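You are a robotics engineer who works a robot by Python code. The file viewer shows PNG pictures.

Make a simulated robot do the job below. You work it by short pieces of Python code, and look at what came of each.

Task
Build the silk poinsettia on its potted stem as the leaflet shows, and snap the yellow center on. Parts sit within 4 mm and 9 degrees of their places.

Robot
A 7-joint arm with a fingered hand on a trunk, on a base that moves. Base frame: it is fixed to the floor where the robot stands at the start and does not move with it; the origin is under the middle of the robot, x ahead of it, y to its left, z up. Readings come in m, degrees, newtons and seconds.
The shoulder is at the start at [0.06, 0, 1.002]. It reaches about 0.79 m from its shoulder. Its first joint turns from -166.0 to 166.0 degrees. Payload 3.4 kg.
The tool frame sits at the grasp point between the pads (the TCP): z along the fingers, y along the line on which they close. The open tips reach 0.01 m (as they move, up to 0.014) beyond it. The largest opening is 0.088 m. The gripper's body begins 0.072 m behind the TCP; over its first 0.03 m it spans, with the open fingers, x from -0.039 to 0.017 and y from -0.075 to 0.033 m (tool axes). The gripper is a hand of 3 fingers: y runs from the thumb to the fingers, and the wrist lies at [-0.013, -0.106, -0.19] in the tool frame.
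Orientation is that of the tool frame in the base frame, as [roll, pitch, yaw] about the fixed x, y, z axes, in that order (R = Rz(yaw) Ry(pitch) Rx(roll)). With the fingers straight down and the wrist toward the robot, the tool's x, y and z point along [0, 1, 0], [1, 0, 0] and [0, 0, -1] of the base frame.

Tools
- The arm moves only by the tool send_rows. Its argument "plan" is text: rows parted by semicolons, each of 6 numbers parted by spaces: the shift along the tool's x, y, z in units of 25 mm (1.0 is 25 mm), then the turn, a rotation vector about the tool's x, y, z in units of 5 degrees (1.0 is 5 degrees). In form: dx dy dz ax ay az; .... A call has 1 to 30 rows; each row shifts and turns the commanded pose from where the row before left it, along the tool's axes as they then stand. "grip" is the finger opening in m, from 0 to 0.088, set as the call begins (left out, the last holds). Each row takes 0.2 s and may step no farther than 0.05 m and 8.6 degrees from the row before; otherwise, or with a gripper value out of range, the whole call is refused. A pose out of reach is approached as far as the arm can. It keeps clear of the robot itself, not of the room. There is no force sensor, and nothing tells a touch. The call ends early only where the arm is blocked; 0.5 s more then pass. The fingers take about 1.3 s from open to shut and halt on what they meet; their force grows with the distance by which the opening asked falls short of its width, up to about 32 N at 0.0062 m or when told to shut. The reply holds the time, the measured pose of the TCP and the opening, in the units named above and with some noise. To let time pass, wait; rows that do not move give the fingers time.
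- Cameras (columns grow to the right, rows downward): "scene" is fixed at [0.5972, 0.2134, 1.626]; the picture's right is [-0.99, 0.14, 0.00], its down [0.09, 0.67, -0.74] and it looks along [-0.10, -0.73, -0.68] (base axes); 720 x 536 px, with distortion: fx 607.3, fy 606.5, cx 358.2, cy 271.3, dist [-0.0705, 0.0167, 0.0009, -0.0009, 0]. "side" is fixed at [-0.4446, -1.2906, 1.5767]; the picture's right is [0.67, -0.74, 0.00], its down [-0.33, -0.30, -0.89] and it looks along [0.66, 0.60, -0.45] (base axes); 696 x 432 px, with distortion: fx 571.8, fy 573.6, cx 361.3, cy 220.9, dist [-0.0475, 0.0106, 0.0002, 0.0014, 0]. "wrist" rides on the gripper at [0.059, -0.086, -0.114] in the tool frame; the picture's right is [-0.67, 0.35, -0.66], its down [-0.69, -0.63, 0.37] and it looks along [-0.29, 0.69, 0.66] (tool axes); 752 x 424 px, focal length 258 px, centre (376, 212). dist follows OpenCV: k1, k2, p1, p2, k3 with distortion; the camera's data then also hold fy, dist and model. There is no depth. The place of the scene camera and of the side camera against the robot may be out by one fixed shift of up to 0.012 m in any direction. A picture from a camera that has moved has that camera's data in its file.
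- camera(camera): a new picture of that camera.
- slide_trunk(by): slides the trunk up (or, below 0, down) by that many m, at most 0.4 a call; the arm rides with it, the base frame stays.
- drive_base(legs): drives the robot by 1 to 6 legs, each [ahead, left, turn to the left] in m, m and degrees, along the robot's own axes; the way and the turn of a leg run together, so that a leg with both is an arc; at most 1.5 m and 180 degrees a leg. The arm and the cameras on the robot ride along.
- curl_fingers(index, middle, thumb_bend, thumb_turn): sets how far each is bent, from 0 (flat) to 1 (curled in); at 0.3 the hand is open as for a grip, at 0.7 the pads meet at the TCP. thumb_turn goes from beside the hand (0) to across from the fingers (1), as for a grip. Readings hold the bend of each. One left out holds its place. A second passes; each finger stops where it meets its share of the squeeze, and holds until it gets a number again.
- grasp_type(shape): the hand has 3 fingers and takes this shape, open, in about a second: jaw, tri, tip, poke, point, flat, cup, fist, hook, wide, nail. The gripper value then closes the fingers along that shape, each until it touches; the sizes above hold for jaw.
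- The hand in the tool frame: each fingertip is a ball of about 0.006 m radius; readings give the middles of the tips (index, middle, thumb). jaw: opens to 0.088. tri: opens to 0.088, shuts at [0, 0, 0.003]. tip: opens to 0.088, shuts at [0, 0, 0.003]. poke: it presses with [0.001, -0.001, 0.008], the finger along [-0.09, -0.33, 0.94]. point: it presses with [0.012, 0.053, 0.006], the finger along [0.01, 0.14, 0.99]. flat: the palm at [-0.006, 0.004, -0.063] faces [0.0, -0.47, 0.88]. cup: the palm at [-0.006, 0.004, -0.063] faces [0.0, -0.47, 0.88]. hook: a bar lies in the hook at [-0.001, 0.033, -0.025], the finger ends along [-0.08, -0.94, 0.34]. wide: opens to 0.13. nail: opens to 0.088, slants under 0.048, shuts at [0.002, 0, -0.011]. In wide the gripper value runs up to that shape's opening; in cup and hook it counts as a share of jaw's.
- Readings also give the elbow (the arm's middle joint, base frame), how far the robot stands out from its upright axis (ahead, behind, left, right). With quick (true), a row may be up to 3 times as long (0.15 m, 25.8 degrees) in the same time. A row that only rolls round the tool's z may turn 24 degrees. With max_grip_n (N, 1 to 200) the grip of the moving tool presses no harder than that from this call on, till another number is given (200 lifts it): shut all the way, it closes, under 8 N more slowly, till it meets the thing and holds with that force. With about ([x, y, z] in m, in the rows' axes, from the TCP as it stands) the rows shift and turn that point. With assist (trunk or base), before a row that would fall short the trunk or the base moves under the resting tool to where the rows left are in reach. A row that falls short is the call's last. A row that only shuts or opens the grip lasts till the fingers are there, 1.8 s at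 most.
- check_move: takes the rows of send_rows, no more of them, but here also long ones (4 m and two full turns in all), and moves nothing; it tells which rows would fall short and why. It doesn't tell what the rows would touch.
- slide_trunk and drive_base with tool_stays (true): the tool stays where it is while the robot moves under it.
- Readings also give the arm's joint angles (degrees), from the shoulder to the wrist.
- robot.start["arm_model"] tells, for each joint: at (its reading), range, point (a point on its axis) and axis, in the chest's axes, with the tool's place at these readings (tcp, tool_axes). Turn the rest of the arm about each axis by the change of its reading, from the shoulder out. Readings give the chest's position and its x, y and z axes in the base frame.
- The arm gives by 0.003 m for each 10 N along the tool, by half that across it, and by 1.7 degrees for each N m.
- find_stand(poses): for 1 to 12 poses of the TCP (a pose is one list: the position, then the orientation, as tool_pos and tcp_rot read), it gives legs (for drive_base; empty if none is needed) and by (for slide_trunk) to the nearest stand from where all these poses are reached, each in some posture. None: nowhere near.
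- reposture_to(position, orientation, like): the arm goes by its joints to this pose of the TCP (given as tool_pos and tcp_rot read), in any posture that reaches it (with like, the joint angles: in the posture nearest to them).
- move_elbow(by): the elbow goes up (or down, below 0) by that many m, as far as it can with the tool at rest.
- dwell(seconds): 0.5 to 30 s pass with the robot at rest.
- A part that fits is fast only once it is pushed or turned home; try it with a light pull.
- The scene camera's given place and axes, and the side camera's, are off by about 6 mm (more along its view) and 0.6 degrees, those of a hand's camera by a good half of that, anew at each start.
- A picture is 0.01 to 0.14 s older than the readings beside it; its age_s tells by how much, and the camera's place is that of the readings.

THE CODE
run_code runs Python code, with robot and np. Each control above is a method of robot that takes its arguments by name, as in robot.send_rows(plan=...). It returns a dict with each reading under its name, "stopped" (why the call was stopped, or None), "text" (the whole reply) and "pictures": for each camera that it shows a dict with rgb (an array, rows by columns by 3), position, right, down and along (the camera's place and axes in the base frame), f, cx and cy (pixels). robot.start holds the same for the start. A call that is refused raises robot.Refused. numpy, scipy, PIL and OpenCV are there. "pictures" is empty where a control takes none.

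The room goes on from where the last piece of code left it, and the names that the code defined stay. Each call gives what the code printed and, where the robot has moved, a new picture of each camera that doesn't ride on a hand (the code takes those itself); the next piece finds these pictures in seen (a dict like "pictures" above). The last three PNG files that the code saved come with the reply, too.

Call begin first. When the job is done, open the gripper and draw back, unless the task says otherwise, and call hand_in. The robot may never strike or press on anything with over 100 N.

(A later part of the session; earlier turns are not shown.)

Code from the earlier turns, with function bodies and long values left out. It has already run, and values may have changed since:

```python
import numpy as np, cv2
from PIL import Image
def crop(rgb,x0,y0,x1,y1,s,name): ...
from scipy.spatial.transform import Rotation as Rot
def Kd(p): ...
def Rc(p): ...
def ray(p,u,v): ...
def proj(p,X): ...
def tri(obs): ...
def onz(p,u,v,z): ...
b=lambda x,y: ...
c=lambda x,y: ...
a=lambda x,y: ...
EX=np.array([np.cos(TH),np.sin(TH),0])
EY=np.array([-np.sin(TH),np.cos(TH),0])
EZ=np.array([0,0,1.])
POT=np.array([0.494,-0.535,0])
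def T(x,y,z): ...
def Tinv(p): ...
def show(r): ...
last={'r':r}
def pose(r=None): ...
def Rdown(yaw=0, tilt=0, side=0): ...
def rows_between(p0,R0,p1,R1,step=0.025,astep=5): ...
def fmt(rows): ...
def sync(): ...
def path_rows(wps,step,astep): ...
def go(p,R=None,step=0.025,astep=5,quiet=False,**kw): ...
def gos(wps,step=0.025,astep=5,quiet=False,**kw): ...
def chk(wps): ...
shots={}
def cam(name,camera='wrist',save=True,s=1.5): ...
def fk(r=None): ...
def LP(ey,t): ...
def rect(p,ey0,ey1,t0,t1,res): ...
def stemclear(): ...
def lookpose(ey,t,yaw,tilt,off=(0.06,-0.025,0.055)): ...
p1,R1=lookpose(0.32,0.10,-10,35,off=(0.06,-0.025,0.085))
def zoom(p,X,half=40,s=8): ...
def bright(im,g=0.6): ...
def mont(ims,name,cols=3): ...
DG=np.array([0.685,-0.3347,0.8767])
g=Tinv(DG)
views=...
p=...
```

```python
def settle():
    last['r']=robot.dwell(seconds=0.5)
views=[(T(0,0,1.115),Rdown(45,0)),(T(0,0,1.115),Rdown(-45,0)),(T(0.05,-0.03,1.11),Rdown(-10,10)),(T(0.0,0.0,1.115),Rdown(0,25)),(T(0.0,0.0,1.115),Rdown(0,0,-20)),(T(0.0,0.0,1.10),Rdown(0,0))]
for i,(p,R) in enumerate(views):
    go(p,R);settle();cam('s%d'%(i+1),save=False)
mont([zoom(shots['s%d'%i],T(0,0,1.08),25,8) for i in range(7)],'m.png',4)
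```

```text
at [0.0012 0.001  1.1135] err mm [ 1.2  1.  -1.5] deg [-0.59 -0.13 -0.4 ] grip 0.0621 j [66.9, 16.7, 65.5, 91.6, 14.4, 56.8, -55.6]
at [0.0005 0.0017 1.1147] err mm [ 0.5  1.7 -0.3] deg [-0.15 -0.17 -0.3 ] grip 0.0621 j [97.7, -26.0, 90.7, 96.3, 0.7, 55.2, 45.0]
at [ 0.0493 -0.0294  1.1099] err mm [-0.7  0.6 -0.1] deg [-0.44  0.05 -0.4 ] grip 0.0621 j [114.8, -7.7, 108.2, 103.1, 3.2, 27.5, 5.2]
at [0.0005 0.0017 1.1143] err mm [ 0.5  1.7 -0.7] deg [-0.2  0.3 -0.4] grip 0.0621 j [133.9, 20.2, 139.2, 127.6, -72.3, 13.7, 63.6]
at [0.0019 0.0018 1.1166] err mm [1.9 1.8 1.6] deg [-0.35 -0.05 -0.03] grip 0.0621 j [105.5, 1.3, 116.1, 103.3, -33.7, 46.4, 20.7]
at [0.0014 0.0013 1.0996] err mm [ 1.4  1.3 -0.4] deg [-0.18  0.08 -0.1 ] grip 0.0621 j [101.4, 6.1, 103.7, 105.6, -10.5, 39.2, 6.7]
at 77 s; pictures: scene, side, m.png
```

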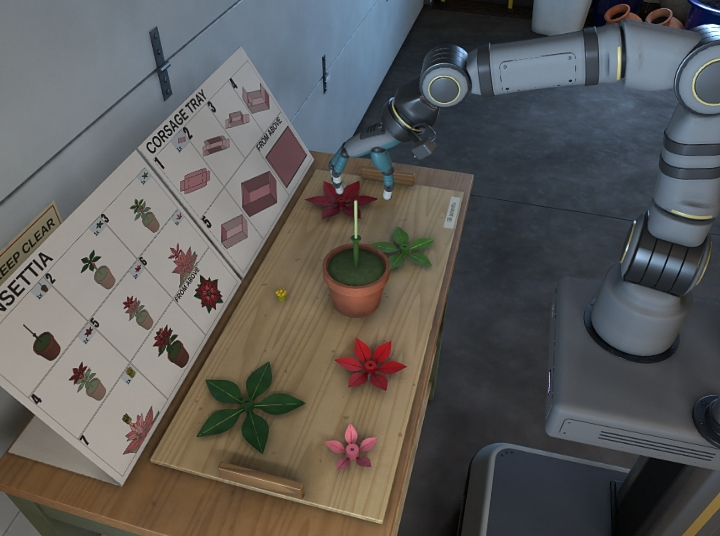

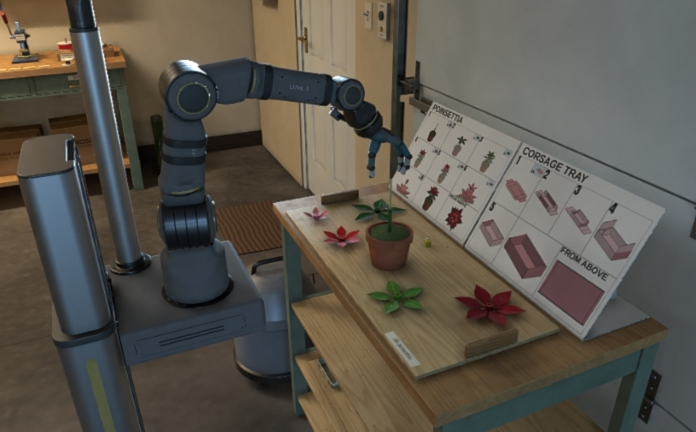

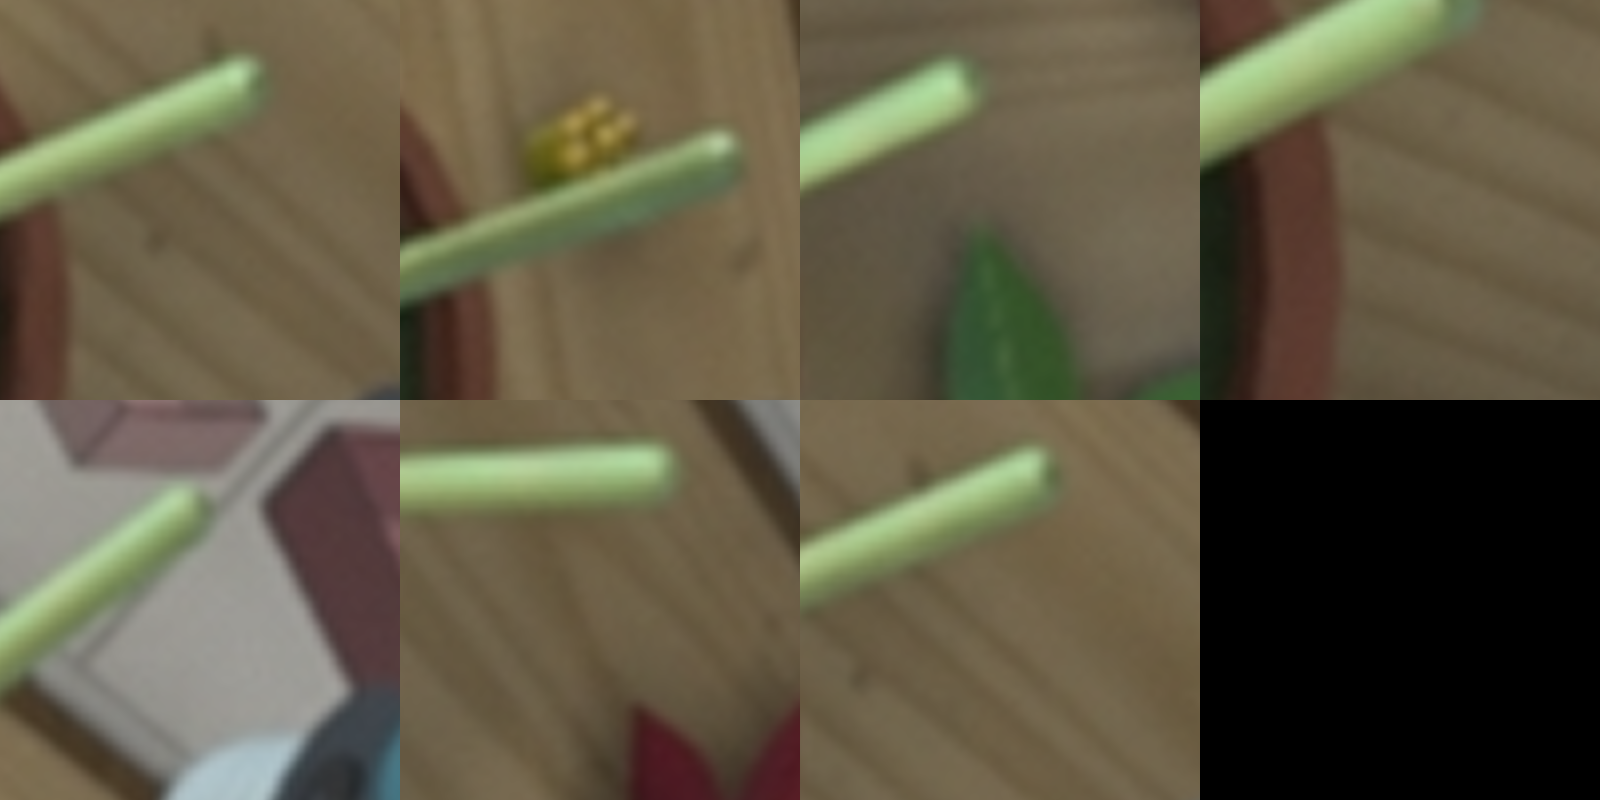

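```python
from scipy.optimize import least_squares
res=0.0005
def gray(im): return cv2.cvtColor(im,cv2.COLOR_RGB2GRAY).astype(np.float32)
names=[k for k in shots]
E0,E1,T0,T1=-0.01,0.44,-0.01,0.31
rects={k:rect(shots[k],E0,E1,T0,T1,res) for k in names}
def px2X(x,y): return LP(E1-x*res,T1-y*res)
feats=[]
# seeds from good reference views
seeds=[]
for ref in ['l2','g0','l1','s0']:
    G=cv2.GaussianBlur(gray(rects[ref]),(0,0),1.5)
    cs=cv2.goodFeaturesToTrack(G,150,0.02,25,blockSize=15)[:,0]
    for x,y in cs:
        x=int(x);y=int(y)
        if x<45 or y<45 or x>G.shape[1]-45 or y>G.shape[0]-45: continue
        if any(np.hypot(x-a_,y-b_)<25 for _,a_,b_ in seeds): continue
        pa=rects[ref][y-20:y+21,x-20:x+21].astype(int)
        if (pa.sum(2)==0).any() or ((pa[...,2]-pa[...,0])>22).mean()>0.01: continue
        seeds.append((ref,x,y))
GS={k:cv2.GaussianBlur(gray(rects[k]),(0,0),1.8) for k in names}
def subpix(C):
    j,i=np.unravel_index(C.argmax(),C.shape)
    if i==0 or j==0 or i==C.shape[1]-1 or j==C.shape[0]-1: return None
    dx=0.5*(C[j,i-1]-C[j,i+1])/(C[j,i-1]-2*C[j,i]+C[j,i+1]);dy=0.5*(C[j-1,i]-C[j+1,i])/(C[j-1,i]-2*C[j,i]+C[j+1,i])
    return i+dx,j+dy,C[j,i]
obs=[];X0=[]
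for ref,x,y in seeds:
    tpl=GS[ref][y-20:y+21,x-20:x+21];o=[]
    for k in names:
        win=GS[k][y-42:y+43,x-42:x+43]
        m=subpix(cv2.matchTemplate(win,tpl,cv2.TM_CCOEFF_NORMED))
        if m and m[2]>0.92:
            X=px2X(x+m[0]-22,y+m[1]-22);uv=proj(shots[k],X)[0]
            if 15<uv[0]<737 and 15<uv[1]<409: o.append((k,uv))
    if len(o)>=5:
        for k,uv in o: obs.append((k,len(X0),uv))
        X0.append(px2X(x,y))
print(len(seeds),len(X0),len(obs),{k:sum(o[0]==k for o in obs) for k in names})
def pickz(k,X,x,y,half,s): u,v=proj(shots[k],X)[0];return np.array([u-half+x/s,v-half+y/s])
nl=len(X0)
for k,(x,y) in {'g0':(275,110),'g1':(813-480,188),'g2':(1141-960,111)}.items(): obs.append((k,nl,pickz(k,DG,x,y,30,8)))
X0.append(DG)
for k,(x,y) in {'s0':(240,82),'s1':(716-400,155),'s2':(958-800,84),'s4':(186,507-400),'s5':(652-400,473-400),'s6':(1033-800,474-400)}.items(): obs.append((k,nl+1,pickz(k,T(0,0,1.08),x,y,25,8)))
X0.append(T(0,0,1.08))
X0=np.array(X0)
ki={k:i for i,k in enumerate(names)}
OP=np.array([shots[o[0]]['position'] for o in obs]);OR=np.array([Rc(shots[o[0]]) for o in obs]);OI=np.array([o[1] for o in obs]);OU=np.array([o[2] for o in obs]);OK=np.array([ki[o[0]] for o in obs])
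def resid(x,pv=False):
    w,t,f=x[:3],x[3:6],257.9*(1+x[6]);X=x[7:7+X0.size].reshape(-1,3)
    Xc=np.einsum('nji,nj->ni',OR,X[OI]-OP)
    if pv:
        V=x[7+X0.size:].reshape(-1,6); Xc=Xc-V[OK,3:]; Xc=Xc-np.cross(V[OK,:3],Xc)
    Xc=(Xc-t)@Rot.from_rotvec(w).as_matrix()
    e=(Xc[:,:2]/Xc[:,2:]*f+[376,212]-OU).ravel()
    if pv: e=np.r_[e,(V[:,:3]/0.001*0.2).ravel(),(V[:,3:]/0.0003*0.2).ravel()]
    return e
s=least_squares(resid,np.r_[np.zeros(7),X0.ravel()],loss='soft_l1',f_scale=0.4,x_scale=0.001)
print(np.degrees(s.x[:3]),s.x[3:6]*1000,s.x[6],'med',np.median(abs(s.fun)));e=s.fun.reshape(-1,2)
for k in names: 
    if (OK==ki[k]).any(): print(k,e[OK==ki[k]].mean(0).round(2),e[OK==ki[k]].std(0).round(2))
print([Tinv(x) for x in s.x[-6:].reshape(2,3)],e[-9:].round(2))
```

```text
138 118 1368 {'l1': 85, 'l2': 97, 'l3': 36, 'l4': 40, 'l5': 62, 'l6': 66, 'g0': 56, 'g1': 39, 'g2': 54, 'c0': 68, 'c1': 65, 'c2': 53, 'c3': 77, 'c4': 83, 'c5': 26, 'c6': 24, 's0': 75, 's1': 77, 's2': 25, 's3': 54, 's4': 102, 's5': 41, 's6': 63}
[ 0.1459 -0.0204 -0.0727] [-3.5196  0.5096  2.8808] 0.004024521364014821 med 0.3874425661478256
l1 [-0.39  0.71] [0.23 0.16]
l2 [0.72 0.03] [0.3  0.13]
l3 [0.46 0.17] [0.49 1.05]
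l4 [-0.71 -0.37] [0.74 0.44]
l5 [-1.39 -0.07] [0.51 0.2 ]
l6 [ 0.67 -0.43] [0.56 0.2 ]
g0 [0.   1.08] [0.38 0.44]
g1 [0.94 0.23] [1.67 1.42]
g2 [ 0.87 -0.42] [0.6 0.4]
c0 [-0.35  0.52] [0.38 0.39]
c1 [-0.21  0.19] [0.24 0.24]
c2 [-1.02 -1.03] [0.56 0.22]
c3 [-0.54 -0.29] [0.26 0.46]
c4 [0.44 0.09] [0.5  0.16]
c5 [0.27 0.65] [0.31 0.18]
c6 [ 0.77 -0.62] [0.32 0.15]
s0 [-0.11  0.27] [0.23 0.22]
s1 [-0.16  0.1 ] [0.46 0.65]
s2 [-1.42 -1.  ] [0.21 0.26]
s3 [-0.03 -0.13] [0.27 0.41]
s4 [0.55 0.18] [0.28 0.26]
s5 [-0.72 -0.53] [0.44 0.25]
s6 [ 0.18 -0.02] [0.29 0.31]
[array([0.1109, 0.2634, 0.869 ]), array([0.0118, 0.0039, 1.0765])] [[-1.32  0.9 ]
 [ 0.71 -0.1 ]
 [ 0.07 -0.18]
 [ 0.08  0.58]
 [-0.12 -0.08]
 [-1.19  0.06]
 [ 1.66 -0.19]
 [-0.64 -0.42]
 [ 0.92  0.17]]
at 77 s; pictures: none, as the robot has not moved
```

```python
P=[];C=[];CR=[];ims=[]
for i in range(6):
    settle();p=cam('tmp',save=False);P.append(np.r_[Tinv(last['r']['tool_pos'])*1000,last['r']['tcp_rot']]);C.append(Tinv(p['position'])*1000);CR.append(Rc(p));ims.append(p['rgb'])
print(np.array(P));print(np.array(C));print([np.degrees(Rot.from_matrix(x@CR[0].T).as_rotvec()).round(3) for x in CR])
print([np.round(cv2.phaseCorrelate(gray(ims[0])[:200,:400],gray(x)[:200,:400])[0],2) for x in ims])
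from scipy.sparse import lil_matrix
def solve(x0):
    n=7+X0.size+6*len(names);m=2*len(obs)+6*len(names);S=lil_matrix((m,n),dtype=int)
    for j in range(len(obs)):
        S[2*j:2*j+2,:7]=1;S[2*j:2*j+2,7+3*OI[j]:10+3*OI[j]]=1;S[2*j:2*j+2,7+X0.size+6*OK[j]:13+X0.size+6*OK[j]]=1
    S[2*len(obs):,7+X0.size:]=1
    return least_squares(lambda x:resid(x,True),x0,loss='soft_l1',f_scale=0.4,x_scale=0.001)
s2=solve(np.r_[s.x,np.zeros(6*len(names))])
print(np.degrees(s2.x[:3]),s2.x[3:6]*1000,s2.x[6],'med',np.median(abs(s2.fun)))
V=s2.x[7+X0.size:].reshape(-1,6)
for k,v in zip(names,V): print(k,np.degrees(v[:3]).round(2),(v[3:]*1000).round(2))
XS=s2.x[7:7+X0.size].reshape(-1,3);print([Tinv(x) for x in XS[-2:]],s2.fun[2*len(obs)-18:2*len(obs)].round(2))
```

```text
[[   1.4203    1.2581 1099.7     179.9       0.2      66.6   ]
 [   1.4203    1.2581 1099.7     179.9       0.2      66.6   ]
 [   1.381     1.3501 1099.7     179.9       0.2      66.6   ]
 [   1.381     1.3501 1099.7     179.9       0.2      66.6   ]
 [   1.4203    1.2581 1099.7     179.9       0.2      66.6   ]
 [   1.4203    1.2581 1099.7     179.9       0.2      66.6   ]]
[[ -84.8225   61.9914 1212.6   ]
 [ -84.8225   61.9914 1212.6   ]
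 [ -84.8225   61.9914 1212.6   ]
 [ -84.8225   61.9914 1212.6   ]
 [ -84.8225   61.9914 1212.6   ]
 [ -84.8225   61.9914 1212.6   ]]
[array([-0.,  0.,  0.]), array([-0.002, -0.   , -0.   ]), array([-0.,  0.,  0.]), array([-0.005, -0.002,  0.002]), array([-0.,  0.,  0.]), array([-0.,  0.,  0.])]
[array([0., 0.]), array([ 0.03, -0.01]), array([0.03, 0.01]), array([0.03, 0.  ]), array([-0.  , -0.02]), array([0.02, 0.01])]
[ 0.1663 -0.0787 -0.0205] [-2.4126  0.3937  2.6773] 0.000885127550932459 med 0.054983024166617156
l1 [-0.1  -0.02 -0.03] [-0.25  0.37  0.21]
l2 [ 0.01  0.02 -0.01] [ 0.77 -0.05  0.31]
l3 [-0.03 -0.03  0.01] [0.01 0.14 0.47]
l4 [ 0.05 -0.03  0.11] [-0.36 -0.19 -0.19]
l5 [ 0.06  0.02 -0.02] [-0.9  -0.01  0.02]
l6 [0.06 0.01 0.08] [ 1.38 -0.44 -0.05]
g0 [-0.16  0.03 -0.04] [-0.08  0.31 -0.01]
g1 [ 0.03  0.11 -0.01] [ 0.4  -0.01 -0.04]
g2 [0.01 0.05 0.02] [ 0.84 -0.16 -0.09]
c0 [-0.07  0.08  0.01] [-0.4   0.39 -0.36]
c1 [ 0.07 -0.05 -0.01] [-0.31  0.15  0.02]
c2 [ 0.03 -0.1  -0.08] [-0.08 -0.76  0.37]
c3 [ 0.01 -0.06 -0.01] [-0.33 -0.38  0.05]
c4 [-0.    0.01  0.  ] [0.56 0.08 0.1 ]
c5 [-0.08  0.1  -0.04] [0.13 0.28 0.17]
c6 [0.08 0.09 0.03] [ 0.27 -0.15 -0.29]
s0 [-0.04  0.   -0.04] [-0.32  0.15  0.33]
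s1 [-0.   -0.03  0.02] [-0.25  0.12 -0.41]
s2 [ 0.02 -0.15  0.02] [-0.73 -0.2  -0.06]
s3 [-0.04 -0.04  0.09] [ 0.25  0.23 -0.58]
s4 [-0.02  0.09 -0.02] [ 0.36 -0.09  0.5 ]
s5 [ 0.04 -0.1  -0.04] [-0.37 -0.09 -0.3 ]
s6 [-0.02 -0.01 -0.02] [ 0.24  0.06 -0.18]
[array([0.1104, 0.263 , 0.8716]), array([0.0121, 0.0036, 1.0767])] [-0.37 -0.13  0.19  0.12  0.13  0.07  0.03  0.22 -0.06  0.01 -0.06 -0.01
  0.04 -0.09 -0.04 -0.06  0.07 -0.06]
at 80 s; pictures: scene, side
```

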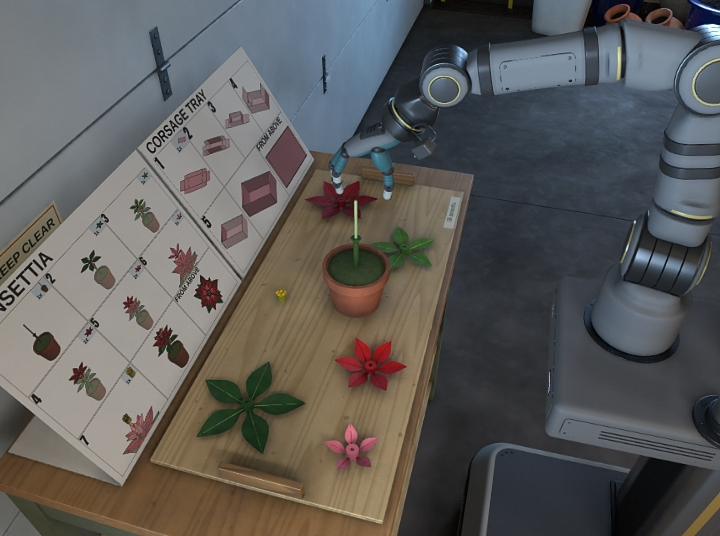

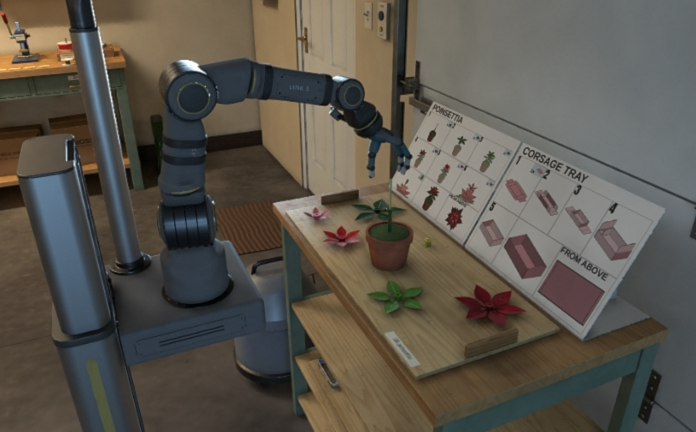

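```python
CW=Rot.from_rotvec(s2.x[:3]).as_matrix();CT=s2.x[3:6].copy();CF=257.9*(1+s2.x[6])
def corr(p,v=None):
    q=dict(p);R=Rc(p);o=np.array(p['position'],float)
    q['R0']=R;q['o0']=o
    if v is not None: o=o+R@v[3:];R=R@Rot.from_rotvec(v[:3]).as_matrix()
    o=o+R@CT;R=R@CW;q.update(position=o,right=R[:,0],down=R[:,1],along=R[:,2],f=CF);return q
raw=dict(shots)
for k,v in zip(names,V): shots[k]=corr(raw[k],v)
# nominal camera in tool frame
tc=[];rc=[]
for k in ['s1','s2','s3','s4','s5','s6','l1','l2','g0','g1']:
    p,R=raw[k]['pose'];tc.append(R.T@(raw[k]['position']-p));rc.append(R.T@Rc(raw[k]))
tcn=np.median(tc,0);rcn=Rot.from_matrix(rc).mean().as_matrix();print(np.array(tc),tcn)
TC=tcn+rcn@CT;RCt=rcn@CW;print(TC,RCt)
def toolcam(p):
    q=dict(p);q.update(position=TC,right=RCt[:,0],down=RCt[:,1],along=RCt[:,2],f=CF);return q
def cam(name,camera='wrist',save=False,s=2,n=1):
    ims=[]
    for i in range(n):
        r=robot.camera(camera=camera);ims.append(r['pictures'][camera]['rgb'].astype(float))
    p=dict(r['pictures'][camera]);p['rgb']=np.round(np.mean(ims,0)).astype(np.uint8);p['pose']=pose();p['tips']=np.array(last['r']['fingertips'])
    if camera=='wrist': p=corr(p)
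    shots[name]=p
    if save:
        im=Image.fromarray(p['rgb']);im.resize((int(im.width*s),int(im.height*s)),Image.LANCZOS).save(name+'.png')
    return p
def zoomd(p,X,half,s,curves=(),g=0.8,col=(0,255,255)):
    im=bright(zoom(p,X,half,s),g).copy();u,v=proj(p,X)[0]
    for c_ in curves:
        uv=(proj(p,np.atleast_2d(c_))-[u-half,v-half])*s
        for a_ in uv: cv2.circle(im,(int(round(a_[0])),int(round(a_[1]))),1,col,-1)
    return im
def circ(c,r,n=24,ax=(0,0,1)):
    ax=np.array(ax,float);ax/=np.linalg.norm(ax);e1=np.cross(ax,[1,0.01,0.02]);e1/=np.linalg.norm(e1);e2=np.cross(ax,e1);t=np.linspace(0,2*np.pi,n,endpoint=False)
    return np.array(c)+r*(np.outer(np.cos(t),e1)+np.outer(np.sin(t),e2))
q=toolcam(shots['s6']);q2=toolcam(shots['l2'])
Image.fromarray(np.hstack([zoomd(x,[0,0,0],70,5,[circ(t,0.006,24,t-TC) for t in x['tips']]) for x in(q,q2)])).save('f.png')
STEM=XS[-1].copy();DG=XS[-2].copy()
RED=T(-0.05,0.15,0.875)
mont([zoomd(shots[k],RED,35,6,g=0.7) for k in ('c6','s0','s1','s6','c3','c5','s5','c0')],'m.png',4)
mont([zoomd(shots[k],DG,25,8,[circ(DG,0.0085),circ(DG-[0,0,0.014],0.0085)],g=0.6) for k in ('g0','g1','g2','c0','c1','c2','c3','c4')],'m2.png',4)
```

```text
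[[ 0.0597 -0.0848 -0.1132]
 [ 0.059  -0.0869 -0.1128]
 [ 0.0601 -0.0853 -0.1137]
 [ 0.0608 -0.0879 -0.1136]
 [ 0.0608 -0.087  -0.1128]
 [ 0.0598 -0.0863 -0.1133]
 [ 0.0614 -0.0853 -0.1136]
 [ 0.0613 -0.0884 -0.1125]
 [ 0.0605 -0.0861 -0.1141]
 [ 0.0608 -0.0859 -0.113 ]] [ 0.0606 -0.0862 -0.1132]
[ 0.0612 -0.0854 -0.1098] [[-0.6698 -0.6871 -0.2815]
 [ 0.3504 -0.6268  0.6959]
 [-0.6546  0.3675  0.6606]]
at 80 s; pictures: f.png, m.png, m2.png
```

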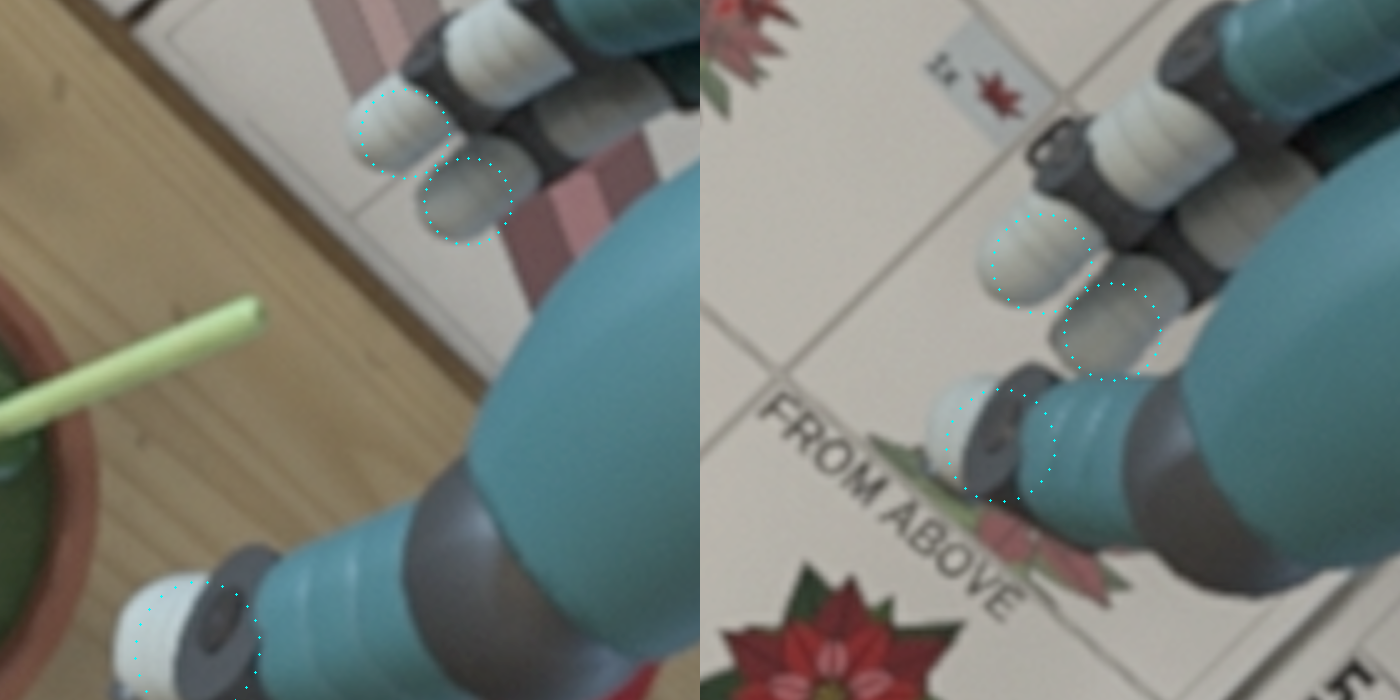

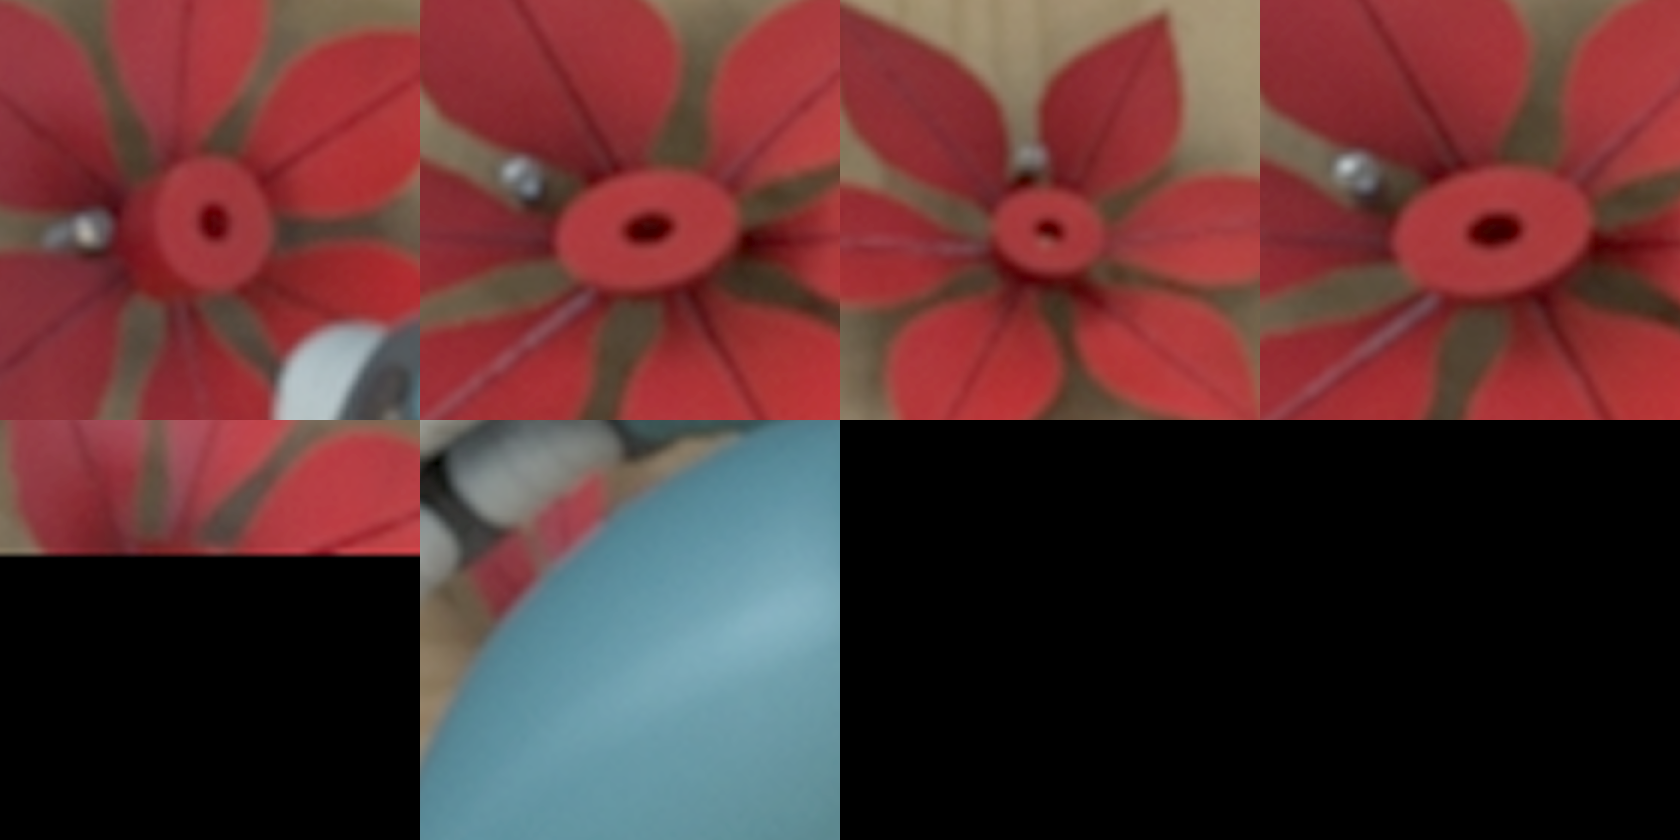

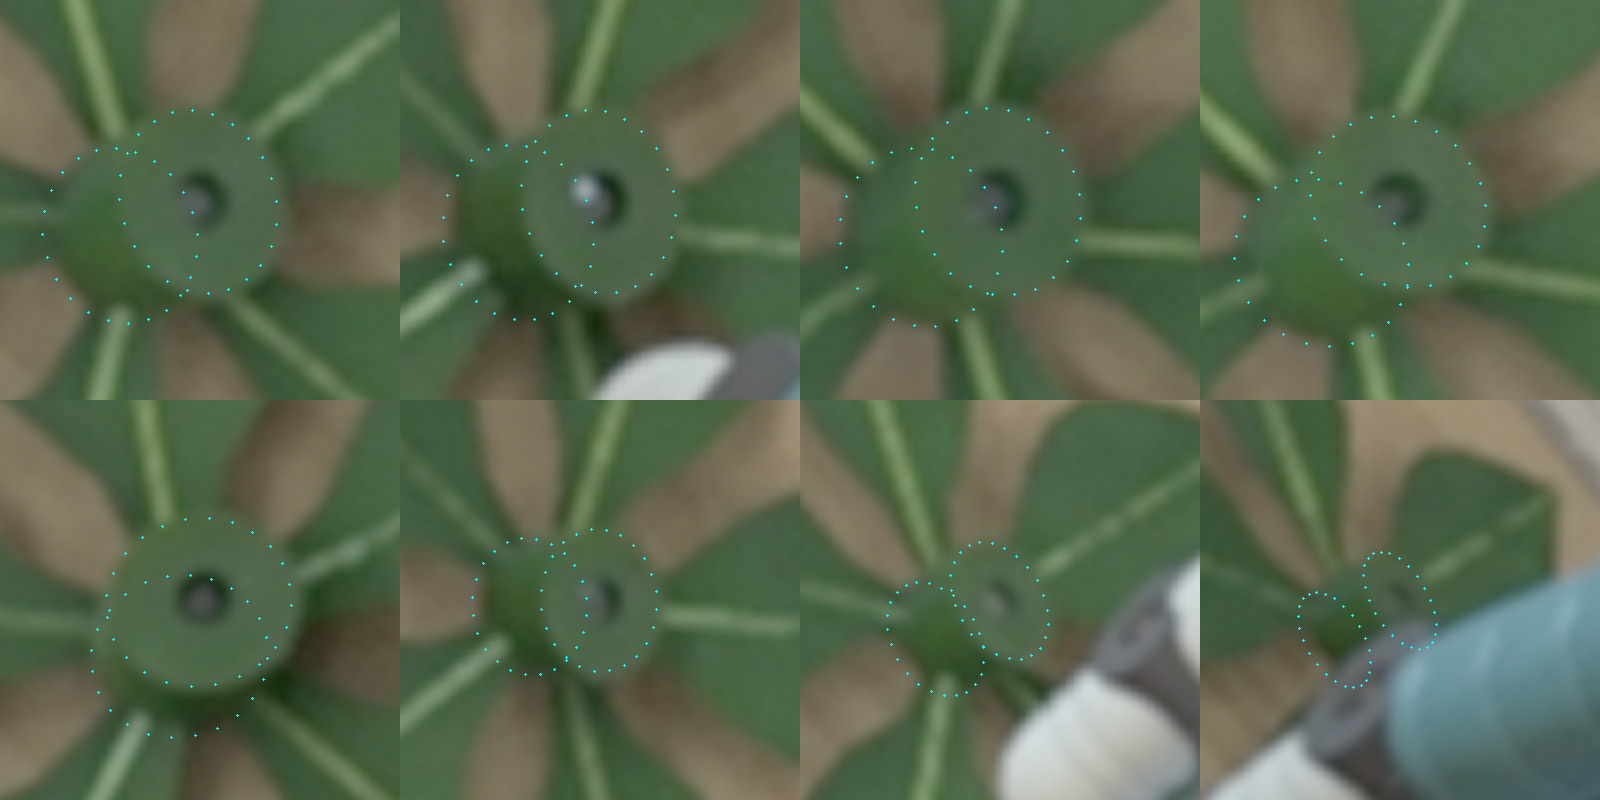

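```python
tcn=np.array([0.0592,-0.086,-0.1142]);TC=tcn+rcn@CT
go(T(0,0,1.14),Rdown(0,0))
go(T(-0.045,-0.17,1.14),Rdown(0,0))
go(T(-0.045,-0.16,0.94),Rdown(0,0));settle();cam('lg0');print(stemclear())
go(T(-0.045,-0.17,0.94),Rdown(45,0));settle();cam('lg1');print(stemclear())
go(T(0.116,-0.264,0.94),Rdown(30,0));settle();cam('dr0');print(stemclear())
go(T(0.116,-0.264,0.94),Rdown(-10,0));settle();cam('dr1');print(stemclear())
LG=T(-0.043,-0.149,0.872);DR=T(0.116,-0.263,0.873)
mont([zoomd(shots[k],X,100,4,g=0.7) for k,X in (('lg0',LG),('lg1',LG),('dr0',DR),('dr1',DR))],'m.png',2)
```

```text
at [-0.0002  0.0011  1.1389] err mm [-0.2  1.1 -1.1] deg [-0.22 -0.01 -0.3 ] grip 0.0621 j [102.3, 8.5, 106.9, 99.0, -13.5, 46.9, 8.5]
at [-0.0452 -0.1672  1.1417] err mm [-0.2  2.8  1.7] deg [-0.22 -0.01 -0.3 ] grip 0.0621 j [113.1, 28.9, 103.9, 98.1, -23.2, 52.9, -8.3]
at [-0.0451 -0.1585  0.9408] err mm [-0.1  1.5  0.8] deg [-0.18  0.08 -0.3 ] grip 0.0621 j [92.8, 29.5, 71.0, 121.7, -33.6, 16.7, -2.7]
0.164
at [-0.0455 -0.1691  0.9397] err mm [-0.5  0.9 -0.3] deg [-0.52 -0.31 -0.4 ] grip 0.0621 j [93.6, 65.3, 83.0, 101.8, -38.0, 52.3, -52.5]
0.174
at [ 0.1157 -0.2634  0.9423] err mm [-0.3  0.6  2.3] deg [-0.18 -0.22 -0.3 ] grip 0.0621 j [43.8, 79.0, 64.6, 18.6, -31.0, 72.6, -60.7]
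0.279
at [ 0.1157 -0.2643  0.9425] err mm [-0.3 -0.3  2.5] deg [-0.17  0.11 -0.3 ] grip 0.0621 j [53.3, 55.7, 44.5, 64.1, -35.9, 36.6, -2.4]
0.258
at 95 s; pictures: scene, side, m.png
```

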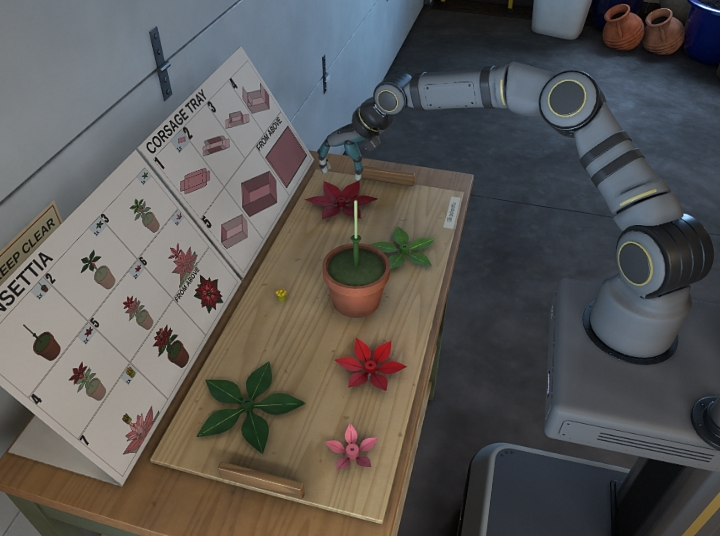

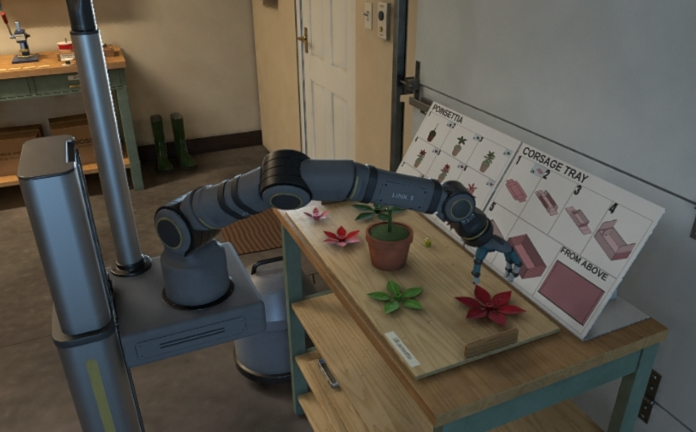

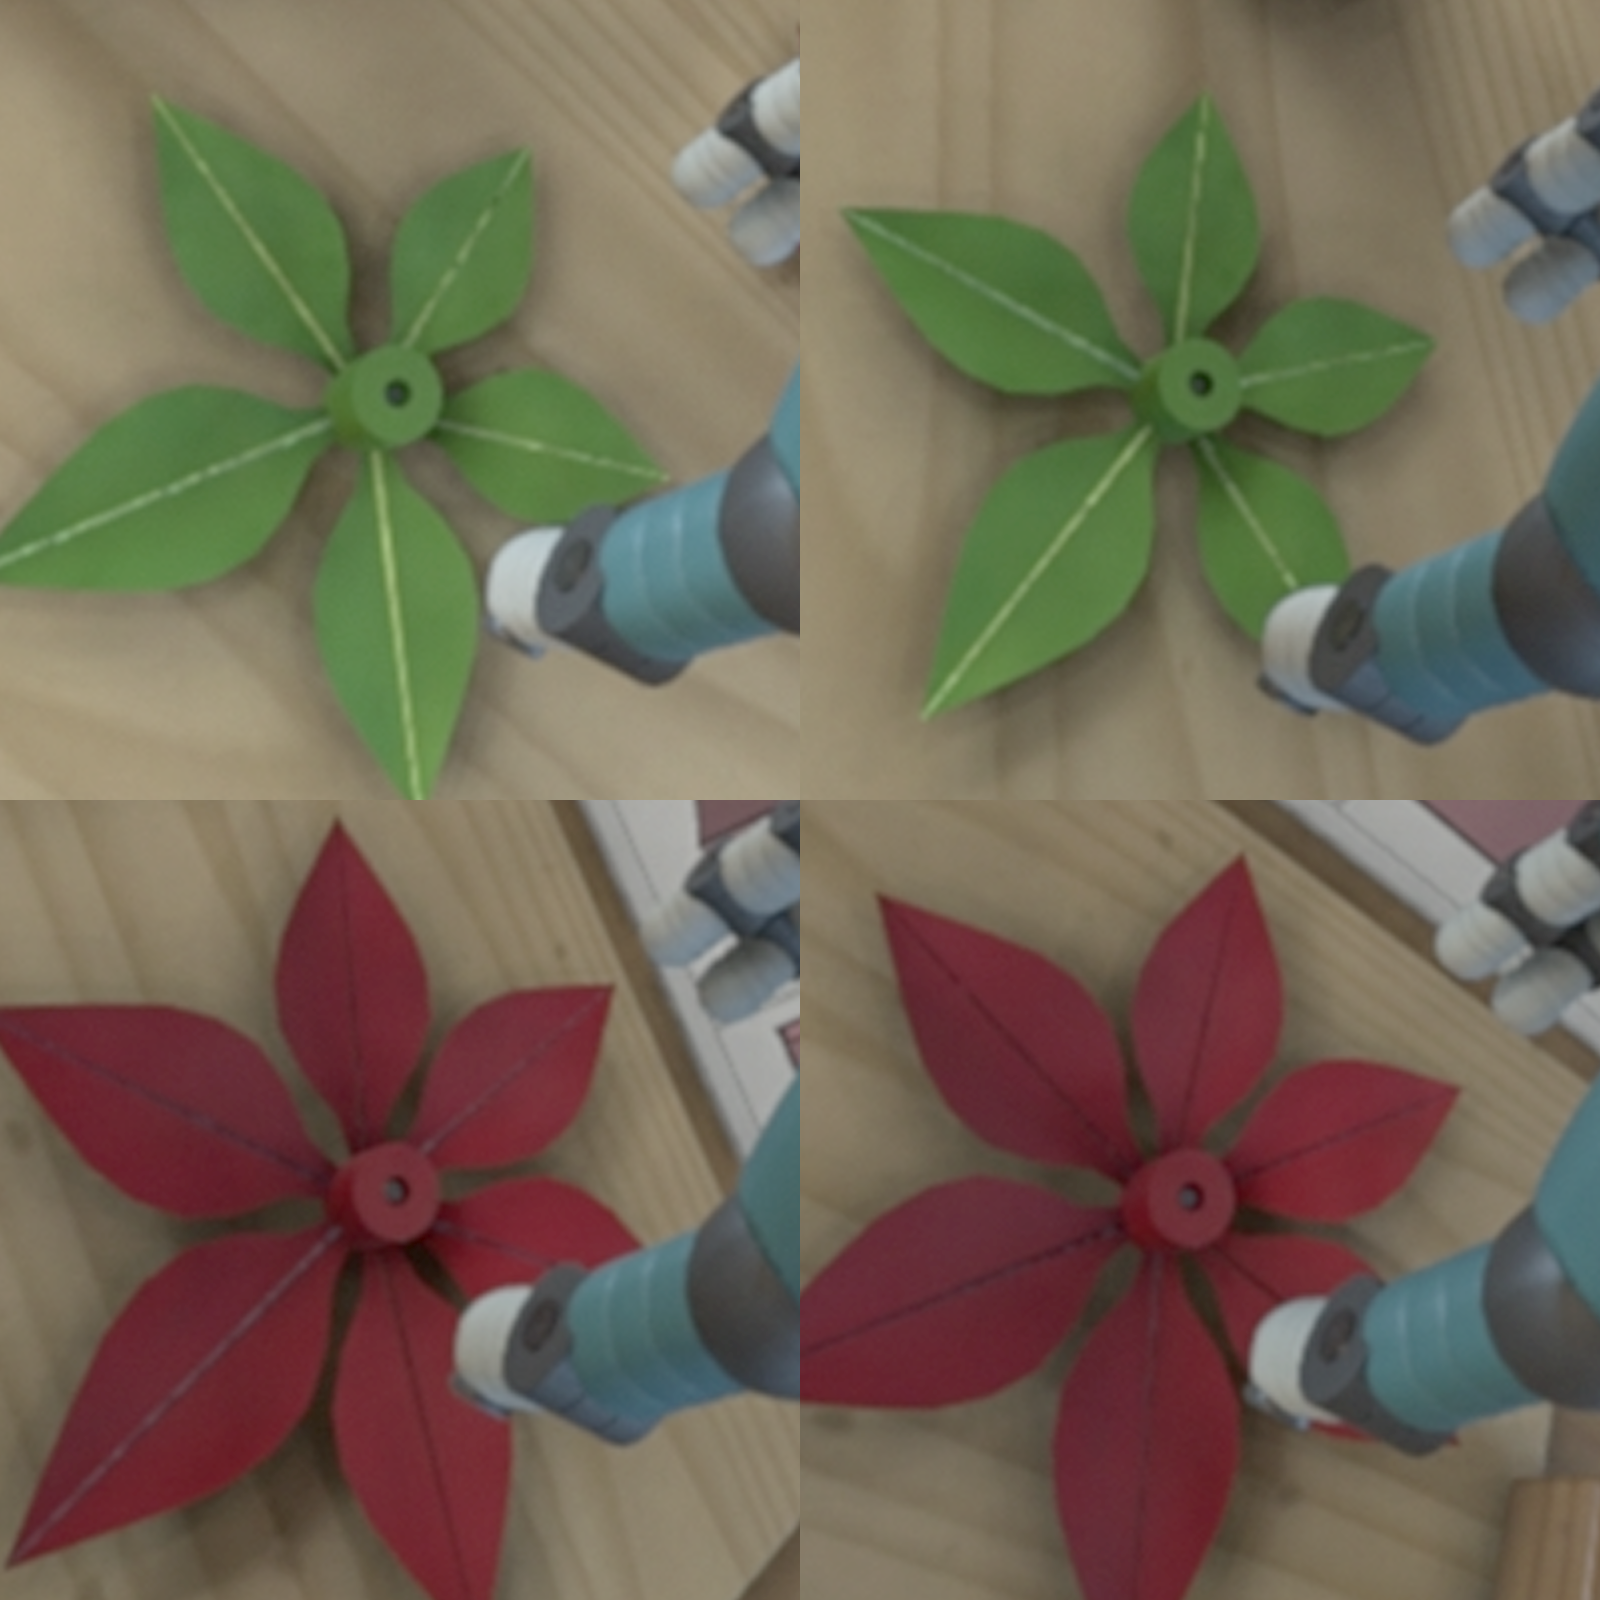

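```python
def pz(p,X,x,y,half,s): u,v=proj(p,X)[0];return np.array([u-half+x/s,v-half+y/s])
def p2(x,y): return np.array([(x+.5)/2-.5,(y+.5)/2-.5])
data={
'lg':(5,LG,[('lg0',pz(shots['lg0'],LG,397,393,100,4)),('lg1',pz(shots['lg1'],LG,401,383,100,4))],
   [('lg0',pz(shots['lg0'],LG,x,y,100,4)) for x,y in[(153,93),(529,147),(670,479)]]+[('lg1',pz(shots['lg1'],LG,x,y,100,4)) for x,y in[(38,209),(406,92),(636,343),(122,720)]]),
'dr':(6,DR,[('dr0',pz(shots['dr0'],DR,398,391,100,4)),('dr1',pz(shots['dr1'],DR,391,397,100,4))],
   [('dr0',pz(shots['dr0'],DR,x,y,100,4)) for x,y in[(338,17),(614,185),(5,768)]]+[('dr1',pz(shots['dr1'],DR,x,y,100,4)) for x,y in[(77,93),(444,53),(662,288),(661,644)]]),
'dg':(5,DG,[(k,pz(shots[k],DG,x,y,25,8)) for k,(x,y) in {'g0':(203,201),'g1':(201,200),'g2':(200,200),'c0':(202,202),'c1':(203,200)}.items()],
   [('g0',p2(*a_)) for a_ in[(589,324),(372,513),(581,816)]]+[('s0',p2(*a_)) for a_ in[(33,153),(238,112),(405,215),(384,328),(149,320)]]),
'rd':(6,RED,[(k,pz(shots[k],RED,x,y,35,6)) for k,(x,y) in {'c6':(213,221),'s0':(228,229),'s1':(209,231),'s6':(234,229)}.items()],
   [('s0',p2(*a_)) for a_ in[(82,427),(255,443),(307,538),(209,646)]]+[('c6',pz(raw['c6'],[0.4938,-0.3764,0.8813],494,92,60,5))]),
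'pk':(5,T(-0.063,0.3,0.875),[('c4',pz(raw['c4'],[0.5411,-0.2323,0.8803],318,241,60,5))],
   [('c4',pz(raw['c4'],[0.5411,-0.2323,0.8803],x,y,60,5)) for x,y in[(187,14),(438,50),(538,313),(360,524),(88,326)]]),
}
TB=np.array([EX,EY,EZ]).T
def dirv(a_): return EX*np.cos(a_)+EY*np.sin(a_)
M={}
for nm,(N,c0,ho,ti) in data.items():
    an=[];rr=[]
    for k,uv in ti:
        d=Tinv(onz(shots[k],*uv,0.878))-Tinv(c0);an.append(np.arctan2(d[1],d[0]));rr.append(np.hypot(d[0],d[1]))
    ph=np.angle(np.mean(np.exp(1j*N*np.array(an))))/N;idx=np.round((np.array(an)-ph)/(2*np.pi/N))
    def f(x):
        e=[proj(shots[k],x[:3])[0]-uv for k,uv in ho]
        e+=[proj(shots[k],x[:3]+dirv(x[3]+i*2*np.pi/N)*x[4]+EZ*x[5])[0]-uv for (k,uv),i in zip(ti,idx)]
        return np.r_[np.ravel(e),(x[2]-0.875)*(300 if nm=='pk' else 0)]
    s=least_squares(f,np.r_[c0,ph,np.mean(rr),0.0],x_scale=[.001]*3+[.01,.001,.001])
    M[nm]=dict(N=N,c=s.x[:3],ph=np.degrees(s.x[3]),R=s.x[4],dz=s.x[5]);print(nm,Tinv(s.x[:3]),np.degrees(s.x[3]).round(1),s.x[4:],'res',np.abs(s.fun).max().round(2))
def topview(p,c,z,half,res=0.00025):
    t=np.arange(half,-half,-res);A,B=np.meshgrid(t,t,indexing='ij');cc=Tinv(c)
    X=POT+(cc[0]+A)[...,None]*EX+(cc[1]+B)[...,None]*EY+z*EZ
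    uv=proj(p,X.reshape(-1,3)).reshape(*A.shape,2).astype(np.float32)
    return cv2.remap(p['rgb'],uv[...,0],uv[...,1],cv2.INTER_CUBIC)
def tips(m): return [m['c']+dirv(np.radians(m['ph']+i*360/m['N']))*m['R']+EZ*m['dz'] for i in range(m['N'])]
mont([zoomd(shots[k],M[nm]['c'],50,5,tips(M[nm])+[circ(M[nm]['c'],0.009)],g=0.7) for nm,k in (('pk','c4'),('pk','c5'),('pk','c3'),('rd','c6'),('rd','s1'),('lg','s0'))],'m.png',3)
```

```text
lg [-0.044  -0.1467  0.8754] 4.8 [ 0.0689 -0.0043] res 1.21
dr [ 0.1159 -0.2612  0.8731] 15.9 [0.0771 0.0015] res 0.51
dg [0.1104 0.2627 0.8716] -18.0 [ 0.0874 -0.008 ] res 1.23
rd [-0.0503  0.147   0.8713] 8.2 [0.0578 0.0035] res 0.87
pk [-0.064   0.2988  0.875 ] 2.0 [0.0391 0.0049] res 0.5
at 95 s; pictures: m.png
```

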